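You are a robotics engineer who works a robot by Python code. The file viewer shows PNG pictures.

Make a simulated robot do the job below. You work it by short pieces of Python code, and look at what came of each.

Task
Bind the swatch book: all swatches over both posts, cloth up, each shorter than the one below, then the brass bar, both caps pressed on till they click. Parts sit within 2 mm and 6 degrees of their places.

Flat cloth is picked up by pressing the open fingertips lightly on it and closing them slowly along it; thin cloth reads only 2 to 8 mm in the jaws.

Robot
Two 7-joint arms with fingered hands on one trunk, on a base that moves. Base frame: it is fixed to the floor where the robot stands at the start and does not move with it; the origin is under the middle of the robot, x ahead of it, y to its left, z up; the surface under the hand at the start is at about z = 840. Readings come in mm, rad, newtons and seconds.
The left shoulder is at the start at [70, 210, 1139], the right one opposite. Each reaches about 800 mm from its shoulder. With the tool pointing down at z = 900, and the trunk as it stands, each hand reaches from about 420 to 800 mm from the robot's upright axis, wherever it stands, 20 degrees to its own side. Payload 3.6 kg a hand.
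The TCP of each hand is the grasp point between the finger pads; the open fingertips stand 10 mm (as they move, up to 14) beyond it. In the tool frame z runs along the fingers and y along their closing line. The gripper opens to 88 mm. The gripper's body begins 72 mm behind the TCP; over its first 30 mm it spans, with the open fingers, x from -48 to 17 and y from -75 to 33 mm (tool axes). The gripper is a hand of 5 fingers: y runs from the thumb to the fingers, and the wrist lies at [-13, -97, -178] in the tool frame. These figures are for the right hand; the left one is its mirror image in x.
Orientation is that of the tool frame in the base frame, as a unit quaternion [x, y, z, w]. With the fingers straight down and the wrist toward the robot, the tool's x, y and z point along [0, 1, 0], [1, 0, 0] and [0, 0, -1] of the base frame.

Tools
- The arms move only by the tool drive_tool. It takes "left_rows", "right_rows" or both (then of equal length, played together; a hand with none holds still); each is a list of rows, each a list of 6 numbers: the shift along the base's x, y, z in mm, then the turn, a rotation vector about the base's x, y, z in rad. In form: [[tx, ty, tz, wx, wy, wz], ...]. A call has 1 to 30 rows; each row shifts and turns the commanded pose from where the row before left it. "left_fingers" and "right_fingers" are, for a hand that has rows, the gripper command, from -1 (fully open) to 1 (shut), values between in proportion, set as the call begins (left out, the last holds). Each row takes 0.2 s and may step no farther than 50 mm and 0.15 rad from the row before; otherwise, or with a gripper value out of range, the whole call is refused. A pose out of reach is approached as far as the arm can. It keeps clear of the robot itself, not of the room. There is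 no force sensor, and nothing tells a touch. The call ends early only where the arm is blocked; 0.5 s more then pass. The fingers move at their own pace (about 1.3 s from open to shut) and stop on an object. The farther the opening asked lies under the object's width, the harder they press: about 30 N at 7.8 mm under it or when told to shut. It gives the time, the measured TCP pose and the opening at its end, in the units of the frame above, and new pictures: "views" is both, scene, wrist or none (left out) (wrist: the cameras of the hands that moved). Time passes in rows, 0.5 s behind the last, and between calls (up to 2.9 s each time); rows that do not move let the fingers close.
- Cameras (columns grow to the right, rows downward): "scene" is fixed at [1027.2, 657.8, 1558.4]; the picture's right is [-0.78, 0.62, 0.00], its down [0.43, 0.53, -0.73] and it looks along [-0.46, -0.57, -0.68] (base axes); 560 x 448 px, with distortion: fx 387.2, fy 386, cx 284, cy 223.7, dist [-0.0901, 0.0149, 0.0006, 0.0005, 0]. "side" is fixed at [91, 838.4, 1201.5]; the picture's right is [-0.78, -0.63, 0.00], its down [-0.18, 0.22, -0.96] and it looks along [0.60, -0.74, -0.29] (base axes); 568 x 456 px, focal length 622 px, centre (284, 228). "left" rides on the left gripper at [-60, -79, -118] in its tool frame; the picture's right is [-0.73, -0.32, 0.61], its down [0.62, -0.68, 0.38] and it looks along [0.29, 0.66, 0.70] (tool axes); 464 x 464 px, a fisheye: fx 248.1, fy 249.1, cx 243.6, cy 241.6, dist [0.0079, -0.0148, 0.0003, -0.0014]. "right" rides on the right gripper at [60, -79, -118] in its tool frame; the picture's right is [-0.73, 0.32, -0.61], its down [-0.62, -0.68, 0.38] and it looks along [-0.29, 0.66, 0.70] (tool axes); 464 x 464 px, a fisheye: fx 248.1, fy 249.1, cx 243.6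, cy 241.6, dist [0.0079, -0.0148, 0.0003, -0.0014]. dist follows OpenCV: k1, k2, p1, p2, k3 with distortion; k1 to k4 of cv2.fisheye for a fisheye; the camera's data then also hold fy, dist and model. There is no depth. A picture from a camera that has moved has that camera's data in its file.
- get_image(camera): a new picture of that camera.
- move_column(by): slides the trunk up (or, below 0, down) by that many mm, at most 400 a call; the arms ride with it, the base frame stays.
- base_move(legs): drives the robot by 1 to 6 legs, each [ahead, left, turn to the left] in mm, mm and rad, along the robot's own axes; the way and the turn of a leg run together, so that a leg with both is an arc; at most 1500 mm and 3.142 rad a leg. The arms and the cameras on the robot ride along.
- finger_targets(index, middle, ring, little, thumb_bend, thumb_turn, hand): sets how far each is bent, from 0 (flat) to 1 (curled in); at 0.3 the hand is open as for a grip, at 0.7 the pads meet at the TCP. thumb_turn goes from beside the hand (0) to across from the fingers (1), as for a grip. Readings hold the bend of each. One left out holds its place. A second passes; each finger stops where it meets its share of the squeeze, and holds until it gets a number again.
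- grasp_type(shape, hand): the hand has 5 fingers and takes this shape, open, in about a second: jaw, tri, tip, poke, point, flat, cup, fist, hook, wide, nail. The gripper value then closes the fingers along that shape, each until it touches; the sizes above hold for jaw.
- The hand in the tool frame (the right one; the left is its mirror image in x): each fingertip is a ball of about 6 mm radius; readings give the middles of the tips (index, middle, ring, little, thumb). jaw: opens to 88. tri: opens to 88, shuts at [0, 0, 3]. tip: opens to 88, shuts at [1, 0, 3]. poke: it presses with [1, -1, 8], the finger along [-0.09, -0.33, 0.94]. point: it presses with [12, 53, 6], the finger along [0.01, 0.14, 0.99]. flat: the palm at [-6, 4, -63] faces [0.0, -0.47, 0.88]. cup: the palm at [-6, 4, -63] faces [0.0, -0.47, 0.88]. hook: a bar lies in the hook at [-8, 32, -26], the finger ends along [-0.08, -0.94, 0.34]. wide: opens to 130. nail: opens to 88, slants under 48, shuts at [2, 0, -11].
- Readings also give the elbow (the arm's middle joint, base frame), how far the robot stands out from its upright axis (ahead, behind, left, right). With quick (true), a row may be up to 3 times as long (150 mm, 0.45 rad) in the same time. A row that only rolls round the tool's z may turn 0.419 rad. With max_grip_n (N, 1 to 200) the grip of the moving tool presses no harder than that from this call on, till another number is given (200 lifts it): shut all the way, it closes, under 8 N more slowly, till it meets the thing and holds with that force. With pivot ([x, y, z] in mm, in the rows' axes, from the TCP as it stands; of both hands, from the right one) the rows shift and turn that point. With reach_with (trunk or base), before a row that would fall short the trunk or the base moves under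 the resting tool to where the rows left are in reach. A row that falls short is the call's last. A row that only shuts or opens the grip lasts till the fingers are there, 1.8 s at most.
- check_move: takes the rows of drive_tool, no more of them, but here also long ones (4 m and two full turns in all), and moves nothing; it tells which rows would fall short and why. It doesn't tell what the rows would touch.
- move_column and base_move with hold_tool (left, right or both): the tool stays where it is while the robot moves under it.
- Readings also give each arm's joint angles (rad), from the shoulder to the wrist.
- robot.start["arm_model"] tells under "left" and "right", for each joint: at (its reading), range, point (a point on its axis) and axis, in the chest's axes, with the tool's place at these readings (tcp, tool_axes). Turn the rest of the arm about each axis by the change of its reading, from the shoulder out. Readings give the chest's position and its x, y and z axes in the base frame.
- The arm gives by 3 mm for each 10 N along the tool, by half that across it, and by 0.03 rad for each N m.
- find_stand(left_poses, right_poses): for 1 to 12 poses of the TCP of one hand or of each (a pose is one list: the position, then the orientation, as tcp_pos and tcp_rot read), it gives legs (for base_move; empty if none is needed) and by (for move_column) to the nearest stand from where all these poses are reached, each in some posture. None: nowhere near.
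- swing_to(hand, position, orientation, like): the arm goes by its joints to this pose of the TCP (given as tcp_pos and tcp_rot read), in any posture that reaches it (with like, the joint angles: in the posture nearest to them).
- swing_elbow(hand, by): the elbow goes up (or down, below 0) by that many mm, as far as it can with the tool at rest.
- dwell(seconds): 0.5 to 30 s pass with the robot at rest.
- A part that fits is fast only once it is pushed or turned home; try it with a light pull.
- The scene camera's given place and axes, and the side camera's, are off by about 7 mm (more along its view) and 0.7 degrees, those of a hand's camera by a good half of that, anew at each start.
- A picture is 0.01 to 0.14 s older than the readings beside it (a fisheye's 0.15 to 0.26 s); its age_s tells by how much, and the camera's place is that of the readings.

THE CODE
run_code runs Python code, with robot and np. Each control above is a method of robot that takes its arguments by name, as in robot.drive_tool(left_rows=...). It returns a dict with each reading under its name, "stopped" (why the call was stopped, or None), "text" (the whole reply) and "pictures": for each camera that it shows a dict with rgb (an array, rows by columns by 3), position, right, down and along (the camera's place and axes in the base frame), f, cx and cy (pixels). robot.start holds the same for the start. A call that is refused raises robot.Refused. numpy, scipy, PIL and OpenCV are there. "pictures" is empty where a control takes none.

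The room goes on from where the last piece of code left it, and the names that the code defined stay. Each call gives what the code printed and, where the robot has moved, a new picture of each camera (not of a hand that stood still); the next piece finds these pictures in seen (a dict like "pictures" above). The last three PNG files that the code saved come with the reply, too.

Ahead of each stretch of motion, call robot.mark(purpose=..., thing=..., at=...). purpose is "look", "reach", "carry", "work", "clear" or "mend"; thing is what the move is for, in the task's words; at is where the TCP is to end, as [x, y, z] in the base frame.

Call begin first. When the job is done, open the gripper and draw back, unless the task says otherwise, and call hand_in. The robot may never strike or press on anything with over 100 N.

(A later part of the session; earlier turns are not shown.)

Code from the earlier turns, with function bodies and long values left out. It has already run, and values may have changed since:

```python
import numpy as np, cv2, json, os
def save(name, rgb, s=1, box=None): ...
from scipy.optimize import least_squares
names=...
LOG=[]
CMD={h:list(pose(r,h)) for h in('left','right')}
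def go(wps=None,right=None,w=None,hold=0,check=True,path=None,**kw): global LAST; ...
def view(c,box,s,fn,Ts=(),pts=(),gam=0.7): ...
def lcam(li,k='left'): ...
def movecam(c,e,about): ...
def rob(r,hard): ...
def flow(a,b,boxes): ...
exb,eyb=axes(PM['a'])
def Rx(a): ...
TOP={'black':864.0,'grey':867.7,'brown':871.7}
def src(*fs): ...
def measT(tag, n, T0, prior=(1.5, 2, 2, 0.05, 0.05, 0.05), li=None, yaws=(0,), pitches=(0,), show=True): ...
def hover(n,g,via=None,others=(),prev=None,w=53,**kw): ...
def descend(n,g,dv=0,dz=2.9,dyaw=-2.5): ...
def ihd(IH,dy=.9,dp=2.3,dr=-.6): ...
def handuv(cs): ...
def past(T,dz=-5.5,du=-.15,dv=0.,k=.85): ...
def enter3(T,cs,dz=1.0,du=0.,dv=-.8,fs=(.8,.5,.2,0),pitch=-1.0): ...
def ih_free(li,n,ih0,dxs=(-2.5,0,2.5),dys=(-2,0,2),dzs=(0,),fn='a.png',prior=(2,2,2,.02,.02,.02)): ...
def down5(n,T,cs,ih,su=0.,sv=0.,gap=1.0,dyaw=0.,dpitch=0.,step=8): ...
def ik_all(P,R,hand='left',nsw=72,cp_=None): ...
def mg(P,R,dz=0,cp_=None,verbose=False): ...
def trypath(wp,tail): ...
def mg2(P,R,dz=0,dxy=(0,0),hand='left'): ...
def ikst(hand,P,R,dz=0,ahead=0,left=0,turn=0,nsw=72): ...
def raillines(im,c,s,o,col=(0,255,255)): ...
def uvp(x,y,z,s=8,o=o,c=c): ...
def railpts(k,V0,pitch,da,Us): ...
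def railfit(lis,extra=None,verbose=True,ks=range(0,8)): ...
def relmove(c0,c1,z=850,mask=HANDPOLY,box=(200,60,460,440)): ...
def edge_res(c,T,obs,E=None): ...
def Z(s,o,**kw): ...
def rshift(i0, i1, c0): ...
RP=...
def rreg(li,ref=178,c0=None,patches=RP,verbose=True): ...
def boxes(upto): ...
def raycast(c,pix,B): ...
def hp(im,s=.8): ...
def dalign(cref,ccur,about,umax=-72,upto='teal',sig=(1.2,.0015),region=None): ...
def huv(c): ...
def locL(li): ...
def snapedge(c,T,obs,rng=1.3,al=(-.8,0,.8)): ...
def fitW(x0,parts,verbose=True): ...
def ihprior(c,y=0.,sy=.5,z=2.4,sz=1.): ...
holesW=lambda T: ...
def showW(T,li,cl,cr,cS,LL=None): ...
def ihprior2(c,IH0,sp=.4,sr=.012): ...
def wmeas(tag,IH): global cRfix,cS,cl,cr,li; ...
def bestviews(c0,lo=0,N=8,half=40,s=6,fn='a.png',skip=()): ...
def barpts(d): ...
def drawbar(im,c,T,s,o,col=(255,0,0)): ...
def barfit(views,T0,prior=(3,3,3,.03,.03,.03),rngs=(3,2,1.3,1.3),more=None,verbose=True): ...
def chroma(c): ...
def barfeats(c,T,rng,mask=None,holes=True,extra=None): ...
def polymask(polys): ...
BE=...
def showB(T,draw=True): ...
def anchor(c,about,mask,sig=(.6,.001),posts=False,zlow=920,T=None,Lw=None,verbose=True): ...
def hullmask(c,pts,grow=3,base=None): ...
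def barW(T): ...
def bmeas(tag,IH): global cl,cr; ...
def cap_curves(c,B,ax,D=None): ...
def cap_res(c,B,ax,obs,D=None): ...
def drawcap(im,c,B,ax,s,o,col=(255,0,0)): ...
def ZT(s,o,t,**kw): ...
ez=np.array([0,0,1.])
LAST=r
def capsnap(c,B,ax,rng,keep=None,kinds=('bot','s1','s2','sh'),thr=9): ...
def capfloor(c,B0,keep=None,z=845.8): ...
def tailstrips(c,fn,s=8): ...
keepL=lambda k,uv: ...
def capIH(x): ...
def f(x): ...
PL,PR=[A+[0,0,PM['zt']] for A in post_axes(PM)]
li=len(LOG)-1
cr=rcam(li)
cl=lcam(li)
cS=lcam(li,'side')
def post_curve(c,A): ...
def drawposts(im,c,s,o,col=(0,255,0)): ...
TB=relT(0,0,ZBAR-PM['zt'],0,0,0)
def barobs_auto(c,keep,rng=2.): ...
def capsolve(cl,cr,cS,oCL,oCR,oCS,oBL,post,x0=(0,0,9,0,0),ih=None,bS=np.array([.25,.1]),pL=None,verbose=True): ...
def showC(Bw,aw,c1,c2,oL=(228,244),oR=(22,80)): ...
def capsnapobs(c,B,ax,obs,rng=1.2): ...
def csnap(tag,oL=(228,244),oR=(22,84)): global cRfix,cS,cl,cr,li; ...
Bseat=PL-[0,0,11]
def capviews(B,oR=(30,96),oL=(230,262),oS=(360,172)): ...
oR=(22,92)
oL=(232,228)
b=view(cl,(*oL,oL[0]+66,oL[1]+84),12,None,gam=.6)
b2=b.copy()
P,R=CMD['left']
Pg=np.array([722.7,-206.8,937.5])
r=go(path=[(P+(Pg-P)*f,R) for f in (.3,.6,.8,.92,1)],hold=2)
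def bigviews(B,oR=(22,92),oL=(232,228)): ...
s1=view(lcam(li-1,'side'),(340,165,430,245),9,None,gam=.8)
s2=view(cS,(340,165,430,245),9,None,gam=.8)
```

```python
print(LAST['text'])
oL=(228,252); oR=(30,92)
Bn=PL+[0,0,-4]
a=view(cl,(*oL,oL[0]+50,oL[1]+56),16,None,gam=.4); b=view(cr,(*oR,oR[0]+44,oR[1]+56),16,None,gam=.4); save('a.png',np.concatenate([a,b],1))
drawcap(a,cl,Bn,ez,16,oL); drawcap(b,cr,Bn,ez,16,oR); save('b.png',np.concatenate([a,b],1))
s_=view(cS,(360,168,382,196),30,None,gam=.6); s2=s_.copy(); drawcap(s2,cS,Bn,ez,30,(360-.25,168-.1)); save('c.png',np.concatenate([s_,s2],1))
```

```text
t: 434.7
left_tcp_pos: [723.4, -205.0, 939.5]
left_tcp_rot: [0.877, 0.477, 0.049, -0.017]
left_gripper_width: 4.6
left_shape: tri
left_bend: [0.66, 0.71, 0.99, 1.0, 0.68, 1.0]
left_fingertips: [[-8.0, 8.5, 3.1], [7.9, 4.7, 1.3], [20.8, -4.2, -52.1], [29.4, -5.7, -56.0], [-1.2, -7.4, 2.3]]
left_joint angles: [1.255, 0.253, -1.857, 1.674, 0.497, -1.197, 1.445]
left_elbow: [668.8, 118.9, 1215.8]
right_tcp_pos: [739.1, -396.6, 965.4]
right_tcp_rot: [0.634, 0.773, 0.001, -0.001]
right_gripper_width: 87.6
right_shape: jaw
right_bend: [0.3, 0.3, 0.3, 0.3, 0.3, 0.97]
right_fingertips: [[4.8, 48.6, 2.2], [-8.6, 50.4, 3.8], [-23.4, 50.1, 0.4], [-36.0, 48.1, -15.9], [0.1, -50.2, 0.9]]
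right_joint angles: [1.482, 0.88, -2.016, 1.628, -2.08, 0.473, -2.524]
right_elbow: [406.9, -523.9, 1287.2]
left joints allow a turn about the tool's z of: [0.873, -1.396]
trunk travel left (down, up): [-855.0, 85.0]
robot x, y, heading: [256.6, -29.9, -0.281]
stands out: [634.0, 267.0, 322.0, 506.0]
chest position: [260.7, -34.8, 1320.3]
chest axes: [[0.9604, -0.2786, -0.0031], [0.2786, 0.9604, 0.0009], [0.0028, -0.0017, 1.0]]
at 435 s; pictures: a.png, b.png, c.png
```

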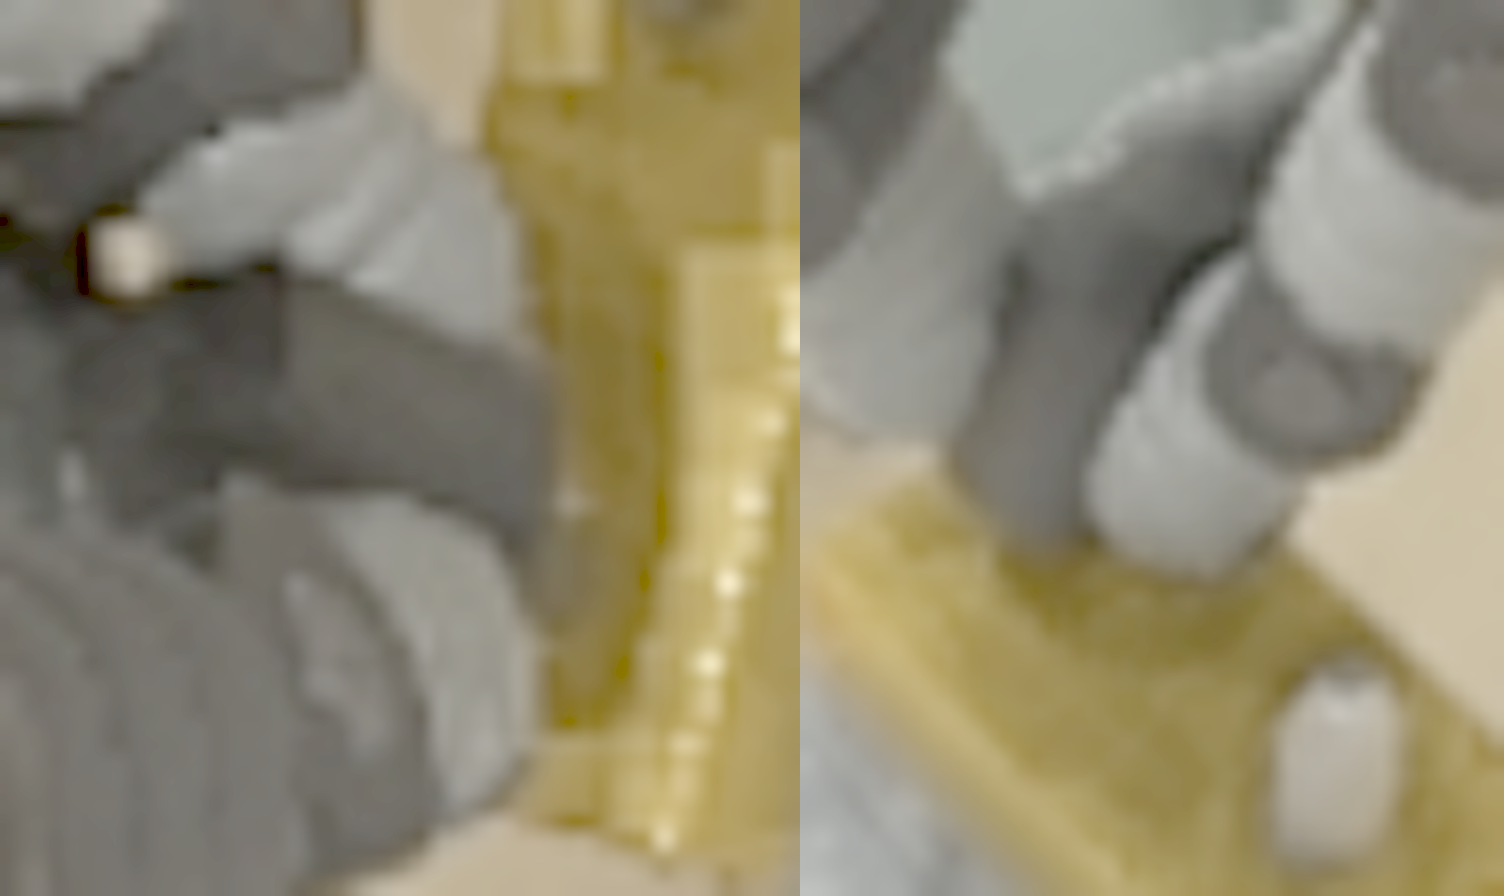

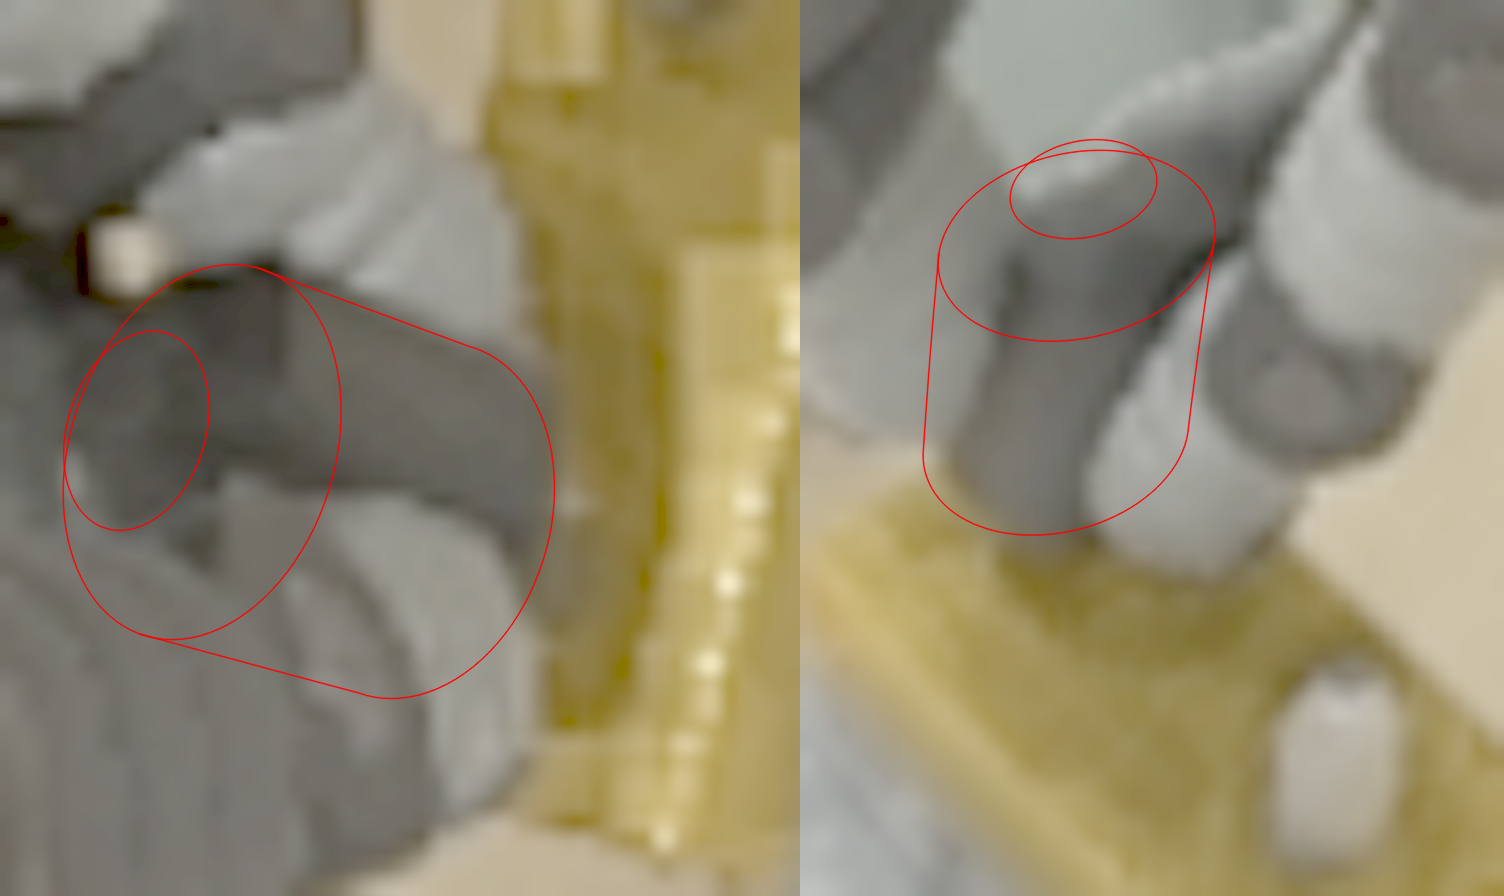

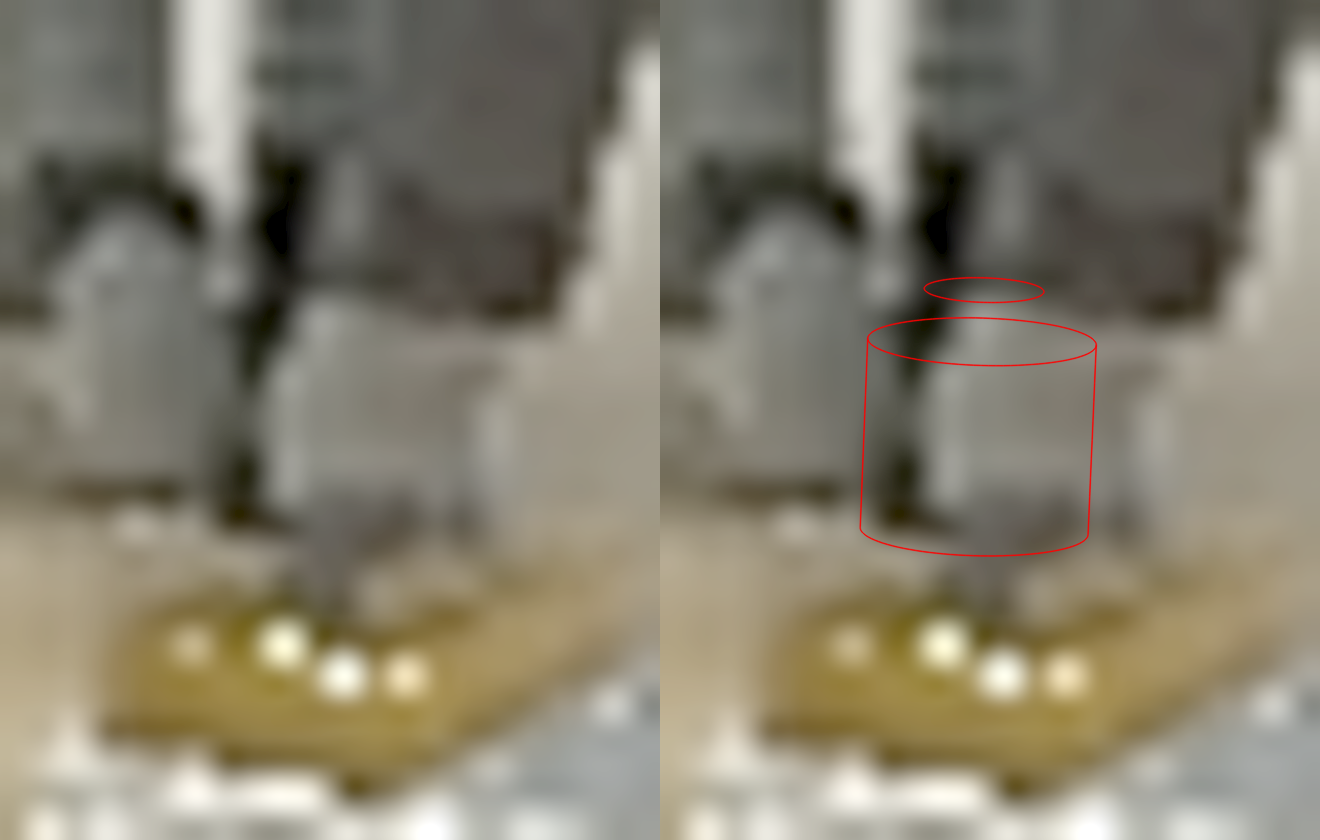

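```python
print([(i,LOG[i][0],LOG[i][1]['t'],list(LOG[i][2].keys())) for i in range(li-6,li+1)])
bx=[(345,213,372,236),(470,222,500,252),(400,228,450,246),(362,196,395,218),(400,195,440,218),(440,215,480,232),(160,195,220,235),(430,255,470,285)]
for i in range(li-4,li+1): print(i,flow(LOG[li-4][2]['side']['rgb'],LOG[i][2]['side']['rgb'],bx)[:,:2].round(2).tolist())
A=LOG[li-3][2]['side']['rgb'].astype(float); 
ims=[]
for i in (li-2,li-1,li):
    B=LOG[i][2]['side']['rgb'].astype(float); d=np.clip(128+3*(B*A.mean()/B.mean()-A),0,255).astype(np.uint8)[175:258,340:505]; ims.append(cv2.resize(d,None,fx=6,fy=6,interpolation=cv2.INTER_NEAREST))
save('a.png',np.concatenate(ims,0))
```

```text
[(204, 'high_cap1', 425.6, ['left', 'right', 'side']), (205, 'in_cap1', 427.1, ['left', 'right', 'side']), (206, 'in2_cap1', 428.9, ['left', 'right', 'side']), (207, 'cap1 before press', 428.9, ['left', 'right', 'side']), (208, 'cap1 pressed', 431.0, ['left', 'right', 'side']), (209, 'cap1 pressed2', 432.5, ['left', 'right', 'side']), (210, 'cap1 pull', 434.7, ['left', 'right', 'side'])]
206 [[0.0, 0.02], [0.02, -0.03], [0.21, 0.05], [-0.06, -0.02], [-0.03, 0.02], [0.05, -0.04], [0.04, -0.02], [0.0, -0.02]]
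207 [[0.0, 0.02], [0.01, -0.0], [0.19, 0.03], [-0.06, -0.02], [-0.03, 0.03], [0.05, -0.05], [0.05, -0.01], [-0.03, -0.01]]
208 [[0.0, 0.02], [0.02, -0.03], [0.13, 0.02], [-0.05, 0.01], [-0.06, 0.03], [0.06, -0.06], [0.05, 0.0], [-0.05, 0.02]]
209 [[-0.02, 0.03], [-0.01, -0.03], [0.18, -0.0], [-0.03, 0.06], [-0.01, 0.02], [0.21, -0.05], [0.05, 0.01], [-0.07, 0.03]]
210 [[0.02, 0.02], [0.03, -0.01], [0.17, 0.03], [0.81, -0.05], [0.24, -0.11], [0.21, -0.24], [0.06, -0.02], [-0.06, 0.02]]
at 435 s; pictures: a.png
```

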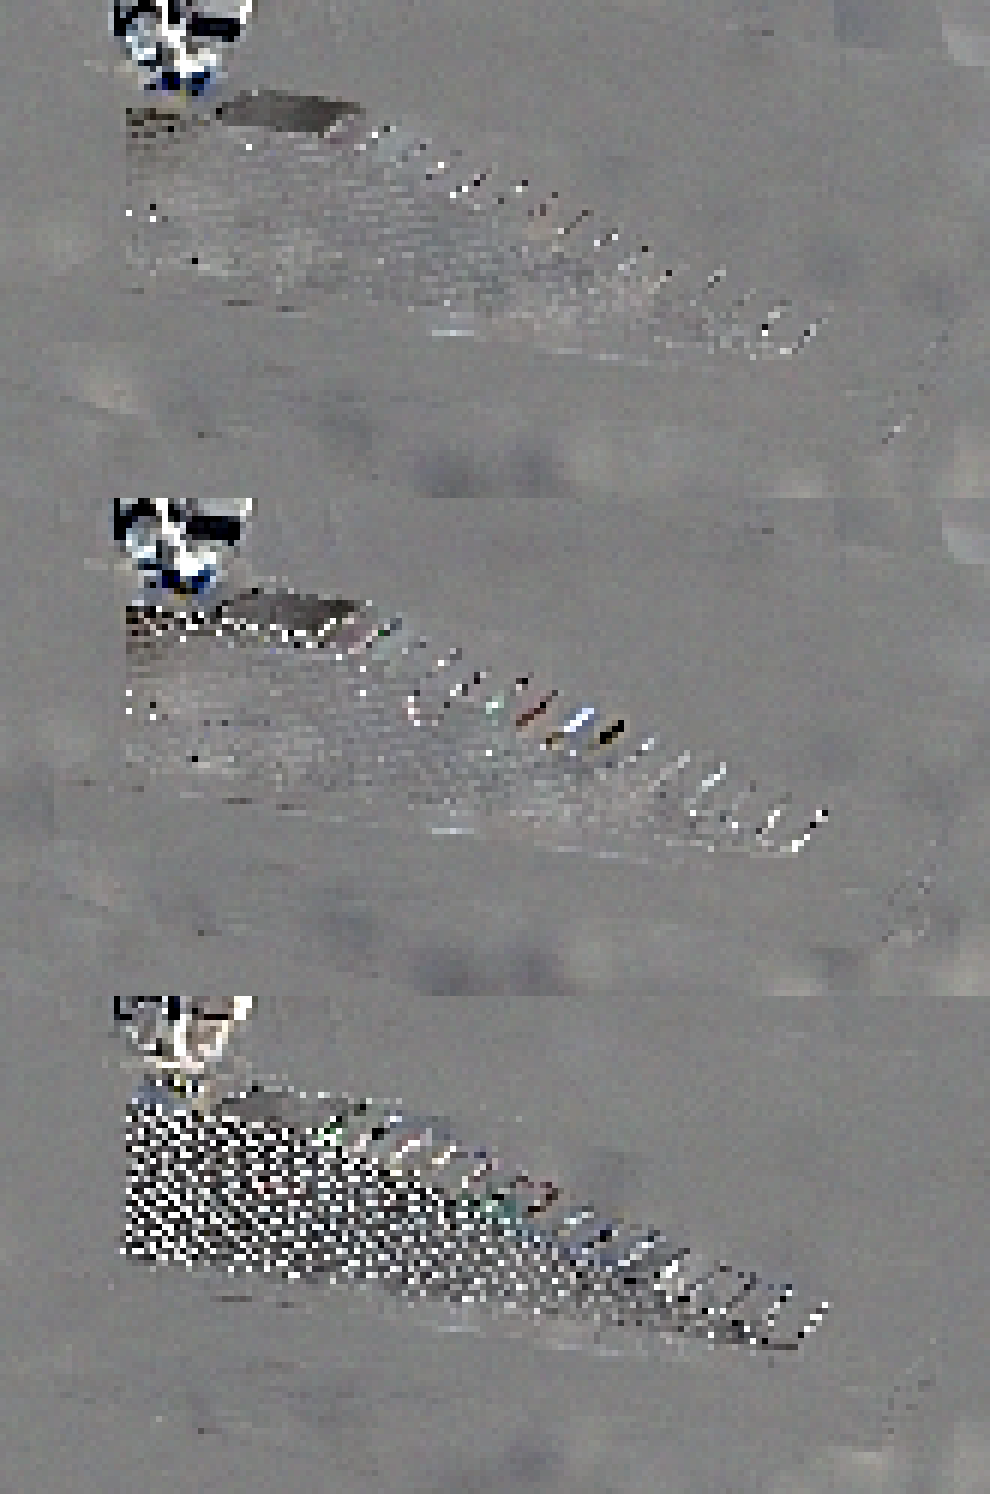

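```python
a=[view(lcam(i),(255,222,464,372),7,None,gam=.8) for i in (207,210)]
save('a.png',np.concatenate(a,0))
a=[view(lcam(i,'right'),(0,95,130,330),6,None,gam=.7) for i in (207,210)]
save('b.png',np.concatenate(a,1))
a=[view(lcam(i,'side'),(345,180,500,252),10,None,gam=.8) for i in (207,210)]
save('c.png',np.concatenate(a,0))
```

```text
at 435 s; pictures: b.png, c.png
```

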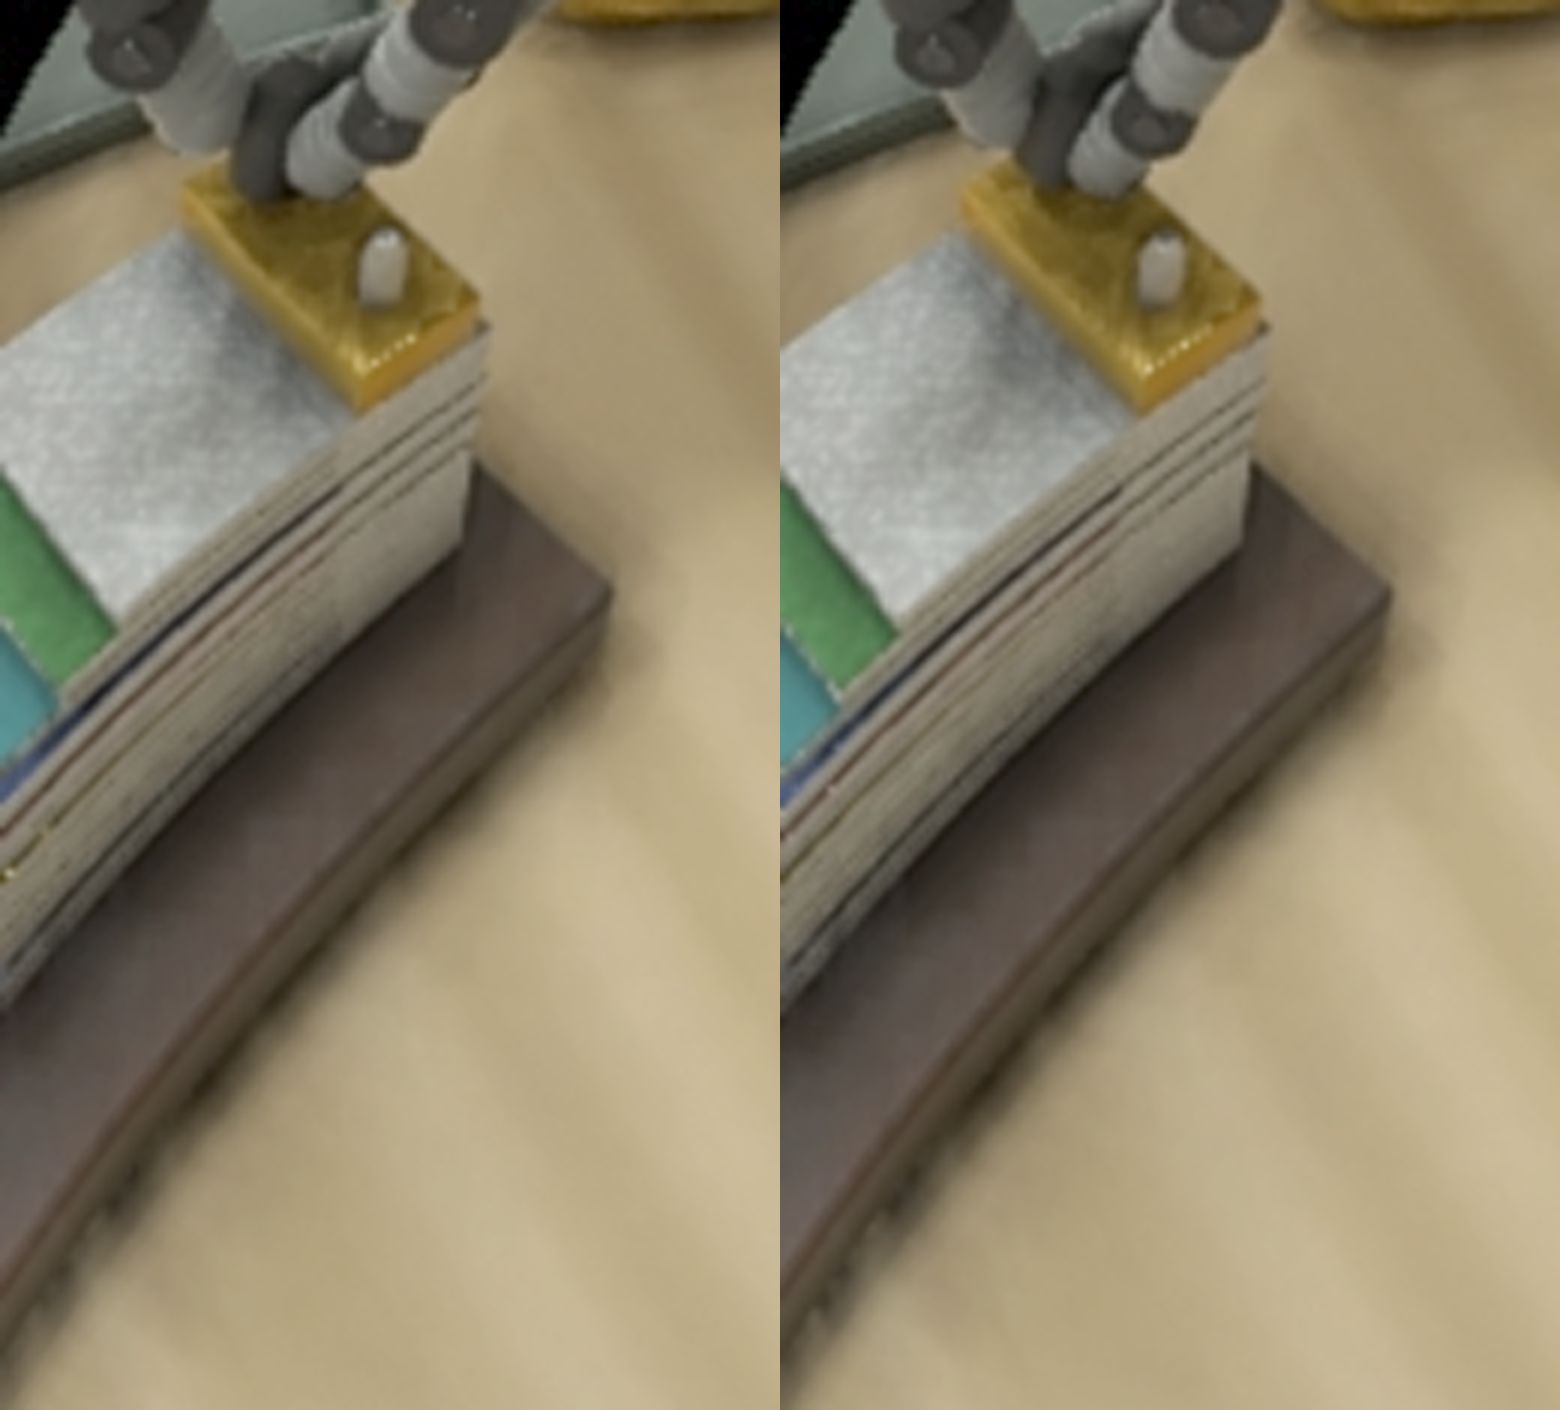

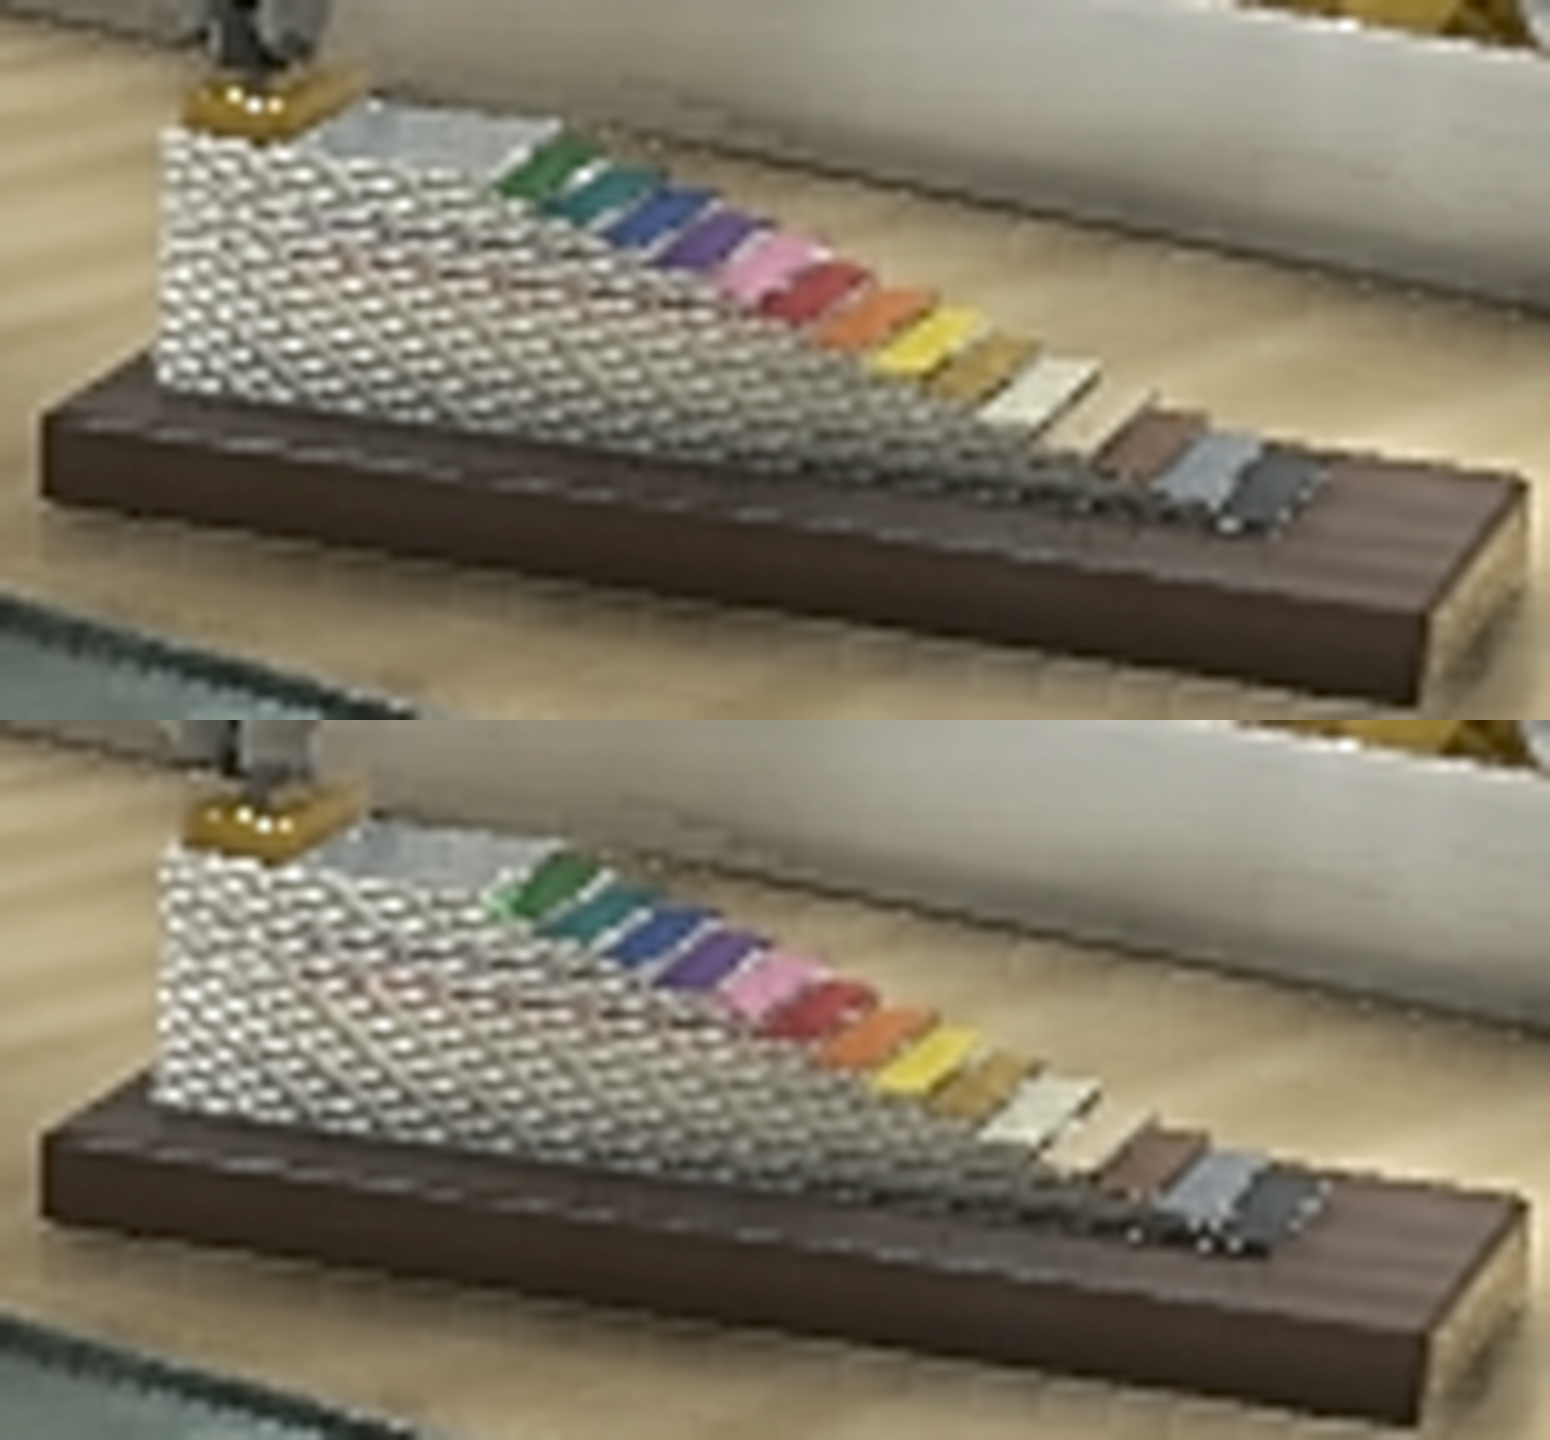

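```python
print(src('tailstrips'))
a=[view(lcam(i),(255,222,464,372),6,None,gam=.8) for i in (207,210)]
save('d.png',np.concatenate(a,0))
for i in range(207,211):
    for k in ('left','right'):
        d=LOG[i][2][k]; print(i,k,np.round(d['position'],1),np.round(d['along'],4),d.get('age_s'))
    r=LOG[i][1]; print('   ',r['left_tcp_pos'],r['right_tcp_pos'],r['chest position'],r['left_bend'])
```

```text
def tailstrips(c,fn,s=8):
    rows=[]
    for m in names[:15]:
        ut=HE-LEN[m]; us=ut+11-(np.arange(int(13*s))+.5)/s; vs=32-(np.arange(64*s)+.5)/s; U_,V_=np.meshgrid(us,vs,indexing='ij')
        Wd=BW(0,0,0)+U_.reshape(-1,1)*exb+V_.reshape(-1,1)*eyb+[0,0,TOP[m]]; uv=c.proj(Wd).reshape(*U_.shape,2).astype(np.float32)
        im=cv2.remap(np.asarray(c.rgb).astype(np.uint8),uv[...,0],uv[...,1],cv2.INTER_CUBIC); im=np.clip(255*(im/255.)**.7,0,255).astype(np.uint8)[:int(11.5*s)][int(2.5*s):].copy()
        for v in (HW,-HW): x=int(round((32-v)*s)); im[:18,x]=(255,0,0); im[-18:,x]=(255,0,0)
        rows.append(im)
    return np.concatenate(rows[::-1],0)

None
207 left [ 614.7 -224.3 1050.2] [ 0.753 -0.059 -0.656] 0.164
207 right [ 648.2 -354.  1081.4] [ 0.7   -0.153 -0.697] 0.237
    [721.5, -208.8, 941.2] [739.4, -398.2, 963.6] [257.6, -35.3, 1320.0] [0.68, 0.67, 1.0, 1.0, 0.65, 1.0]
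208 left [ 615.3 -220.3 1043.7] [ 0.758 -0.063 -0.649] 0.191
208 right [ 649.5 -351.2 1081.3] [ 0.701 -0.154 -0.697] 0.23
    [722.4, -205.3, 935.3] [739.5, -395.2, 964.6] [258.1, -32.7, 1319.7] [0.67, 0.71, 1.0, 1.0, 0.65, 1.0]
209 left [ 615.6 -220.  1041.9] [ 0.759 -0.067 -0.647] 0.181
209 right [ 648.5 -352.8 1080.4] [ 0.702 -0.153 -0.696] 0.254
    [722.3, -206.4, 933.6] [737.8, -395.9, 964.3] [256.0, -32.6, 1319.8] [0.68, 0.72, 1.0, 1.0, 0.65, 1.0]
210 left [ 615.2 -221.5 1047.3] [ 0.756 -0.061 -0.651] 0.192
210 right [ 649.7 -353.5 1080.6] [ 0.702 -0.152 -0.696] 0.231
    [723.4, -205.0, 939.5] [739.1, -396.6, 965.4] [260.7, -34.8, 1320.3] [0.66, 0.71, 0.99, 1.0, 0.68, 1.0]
at 435 s; pictures: d.png
```

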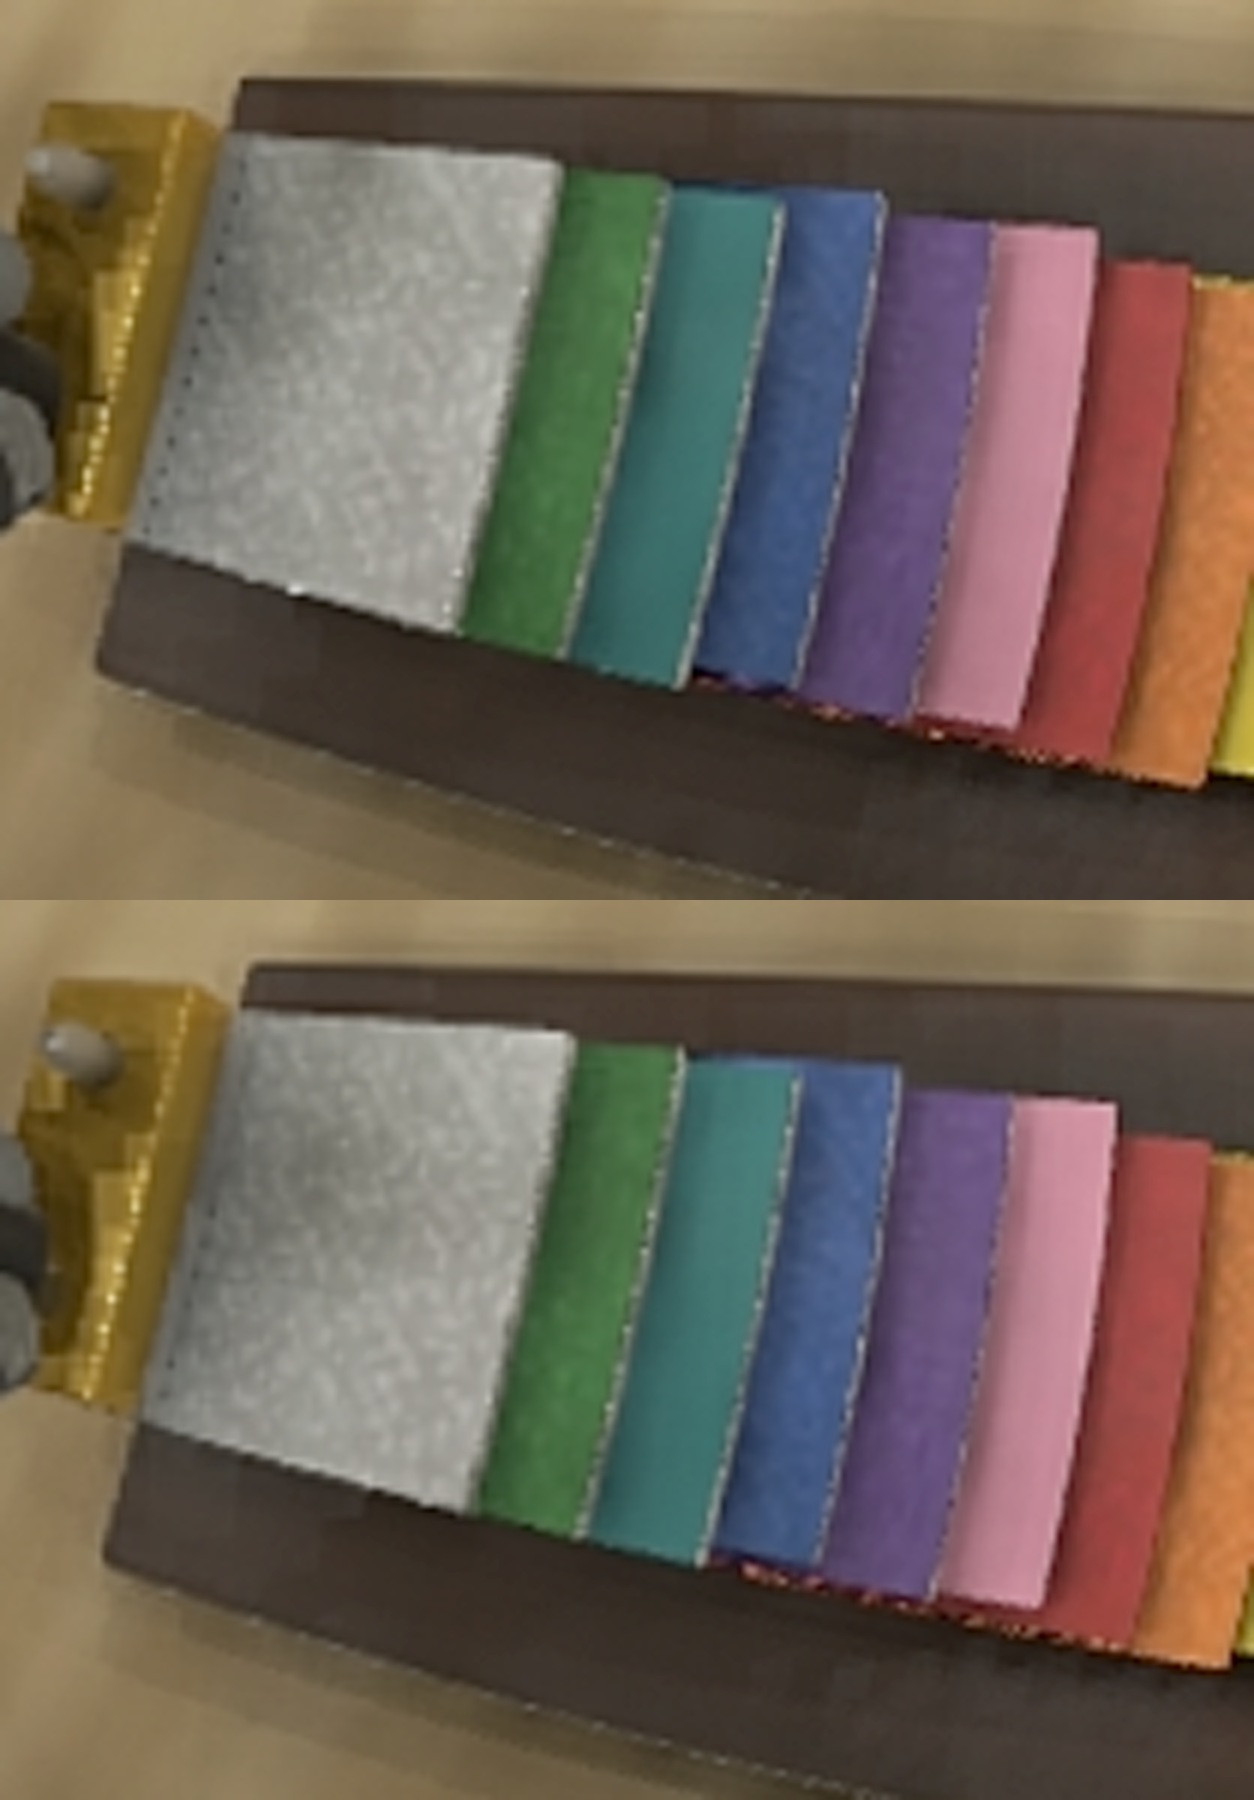

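```python
cA=lcam(207); cB0=lcam(210)
ia=LOG[207][2]['left']['rgb']; ib=LOG[210][2]['left']['rgb']
def warp_flow(cA,cB,box,z):
    # predicted by geometry, then refined
    x0,y0,x1,y1=box; xs,ys=np.meshgrid(np.arange(x0-8,x1+8),np.arange(y0-8,y1+8)); W=cA.atz(np.c_[xs.ravel(),ys.ravel()].astype(float),z); uv=cB.proj(W).reshape(*xs.shape,2).astype(np.float32)
    f=lambda im:(lambda g:g-cv2.GaussianBlur(g,(0,0),4))(np.log(np.asarray(im).astype(np.float32).mean(2)+8))
    B=cv2.remap(f(cB.rgb),uv[...,0],uv[...,1],cv2.INTER_CUBIC); A=f(cA.rgb)[y0:y1,x0:x1]; Wm=np.array([[1,0,8],[0,1,8]],np.float32)
    try: cc,Wm=cv2.findTransformECC(A,B,Wm,cv2.MOTION_TRANSLATION,(3,60,1e-5),None,3)
    except cv2.error: return np.array([np.nan,np.nan,0])
    return np.array([Wm[0,2]-8,Wm[1,2]-8,cc])
ZB0=TOP[names[0]]-3.7; print('board top',ZB0,TOP)
stat=[((288,228,304,241),ZB0),((264,322,284,342),ZB0),((205,352,235,378),853),((175,420,215,450),850),((175,310,212,345),870),((215,62,250,98),860),((360,30,420,60),900),((250,392,300,430),853)]
for b,z in stat: print(b,warp_flow(cA,cB0,b,z).round(2))
def regL(cA,cB0,stat):
    fl=np.array([warp_flow(cA,cB0,b,z) for b,z in stat]); p=np.array([[(b[0]+b[2])/2,(b[1]+b[3])/2] for b,z in stat]); k=fl[:,2]>.75
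    W=np.array([cA.atz(q[None],z)[0] for q,(b,z) in zip(p,stat)]); W2=np.array([cA.atz((q+np.nan_to_num(f[:2]))[None],z)[0] for q,f,(b,z) in zip(p,fl,stat)]); obs=cB0.proj(W2)
    s=least_squares(lambda e:np.r_[rob(((movecam(cB0,e,cB0.pos).proj(W)-obs)[k]/.2).ravel(),True),e/[2,2,2,.005,.005,.005]],np.zeros(6),x_scale=[1,1,1,.005,.005,.005]); c=movecam(cB0,s.x,cB0.pos)
    print('reg',s.x.round(4),(c.proj(W)-obs).round(2).tolist()); return c
cB=regL(cA,cB0,stat)
for n,b,z in [('post tip',(257,243,268,255),931),('bar far corner',(280,236,294,248),920),('bar far-head corner',(258,235,270,244),922),('bar near',(264,300,280,314),918),('white tail R',(340,242,356,256),914.4),('white tail L',(324,320,338,334),914.4),('white mid',(300,262,330,300),914.4),('teal tail L',(362,328,376,342),TOP['teal']),('blue R',(396,248,408,260),TOP['blue']),('pink R',(432,254,444,268),TOP['pink']),('orange L',(448,344,462,358),TOP['orange'])]:
    f=warp_flow(cA,cB,b,z); p=np.array([[(b[0]+b[2])/2,(b[1]+b[3])/2]]); d=(cA.atz(p+np.nan_to_num(f[:2]),z)-cA.atz(p,z))[0]; print(n,f.round(2),'as u,v',np.round([d@exb,d@eyb],2))
```

```text
board top 860.0999999999999 {'black': 863.8, 'grey': 867.5, 'brown': 871.2, 'tan': 875.0, 'cream': 878.8, 'mustard': 882.3, 'yellow': 886.03, 'orange': 889.3, 'red': 892.8, 'pink': 896.2, 'purple': 899.8, 'blue': 903.4, 'teal': 906.8, 'green': 910.5, 'white': 914.2}
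(288, 228, 304, 241) [ 0.81 -0.09  0.98]
(264, 322, 284, 342) [0.91 0.11 0.97]
(205, 352, 235, 378) [1.08 0.06 0.97]
(175, 420, 215, 450) [ 1.07 -0.05  0.99]
(175, 310, 212, 345) [ 0.81 -0.03  0.68]
(215, 62, 250, 98) [ 0.08 -1.47  0.93]
(360, 30, 420, 60) [-1.1   0.57  0.93]
(250, 392, 300, 430) [ 0.4  -0.77  0.95]
reg [ 0.064  0.085  1.153  0.001 -0.    -0.001] [[-0.13, 0.36], [0.05, -0.14], [-0.07, -0.06], [0.0, 0.0], [0.14, 0.19], [0.03, 1.73], [1.23, -0.04], [0.69, 0.48]]
post tip [ 0.62 -0.33  0.76] as u,v [-0.48 -0.27]
bar far corner [-0.65 -0.56  0.94] as u,v [ 0.66 -0.38]
bar far-head corner [-0.39 -0.15  0.98] as u,v [ 0.42 -0.1 ]
bar near [-0.87 -0.75  0.67] as u,v [ 0.88 -0.33]
white tail R [-0.05 -0.55  0.98] as u,v [ 0.1  -0.34]
white tail L [-0.31 -0.59  0.99] as u,v [ 0.29 -0.29]
white mid [-0.03 -0.52  0.81] as u,v [ 0.1  -0.32]
teal tail L [ 0.54 -0.25  0.87] as u,v [-0.28 -0.21]
blue R [ 0.01 -0.26  0.98] as u,v [ 0.02 -0.16]
pink R [ 0.01 -0.41  0.98] as u,v [ 0.02 -0.24]
orange L [-0.15  0.02  0.9 ] as u,v [0.09 0.02]
at 435 s; pictures: none, as the robot has not moved
```

```python
P,R=CMD['left']; Pg=P+[0,0,14]
robot.mark(purpose='mend',thing='first cap, lifted clear to press it on again',at=[float(v) for v in Pg.round(1)])
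r=go(path=[(P+[0,0,d],R) for d in (1,4,8,12,14)],hold=1,max_grip_n=12)
print(r['left_tcp_pos'],r['left_tcp_rot'],r['left_gripper_width'],r['left_fingertips'])
csnap('cap1 clear',oR=(22,70))
```

```text
t=436.6 left pos [ 721.9 -206.2  952.7] cmd [ 722.7 -206.8  951.5] yaw -33.12/-33.04 zaxis [0.07  0.076] w 2.9 stopped None
[721.9, -206.2, 952.7] [0.878, 0.476, 0.049, -0.017] 2.9 [[-7.2, 10.1, 4.0], [7.5, 4.1, 2.2], [20.8, -4.2, -52.1], [29.5, -6.2, -57.2], [-2.0, -7.6, 1.9]]
reading hand [ -1.38  15.79 953.49]
at 437 s; pictures: scene, left, side, a.png, b.png, c.png
```

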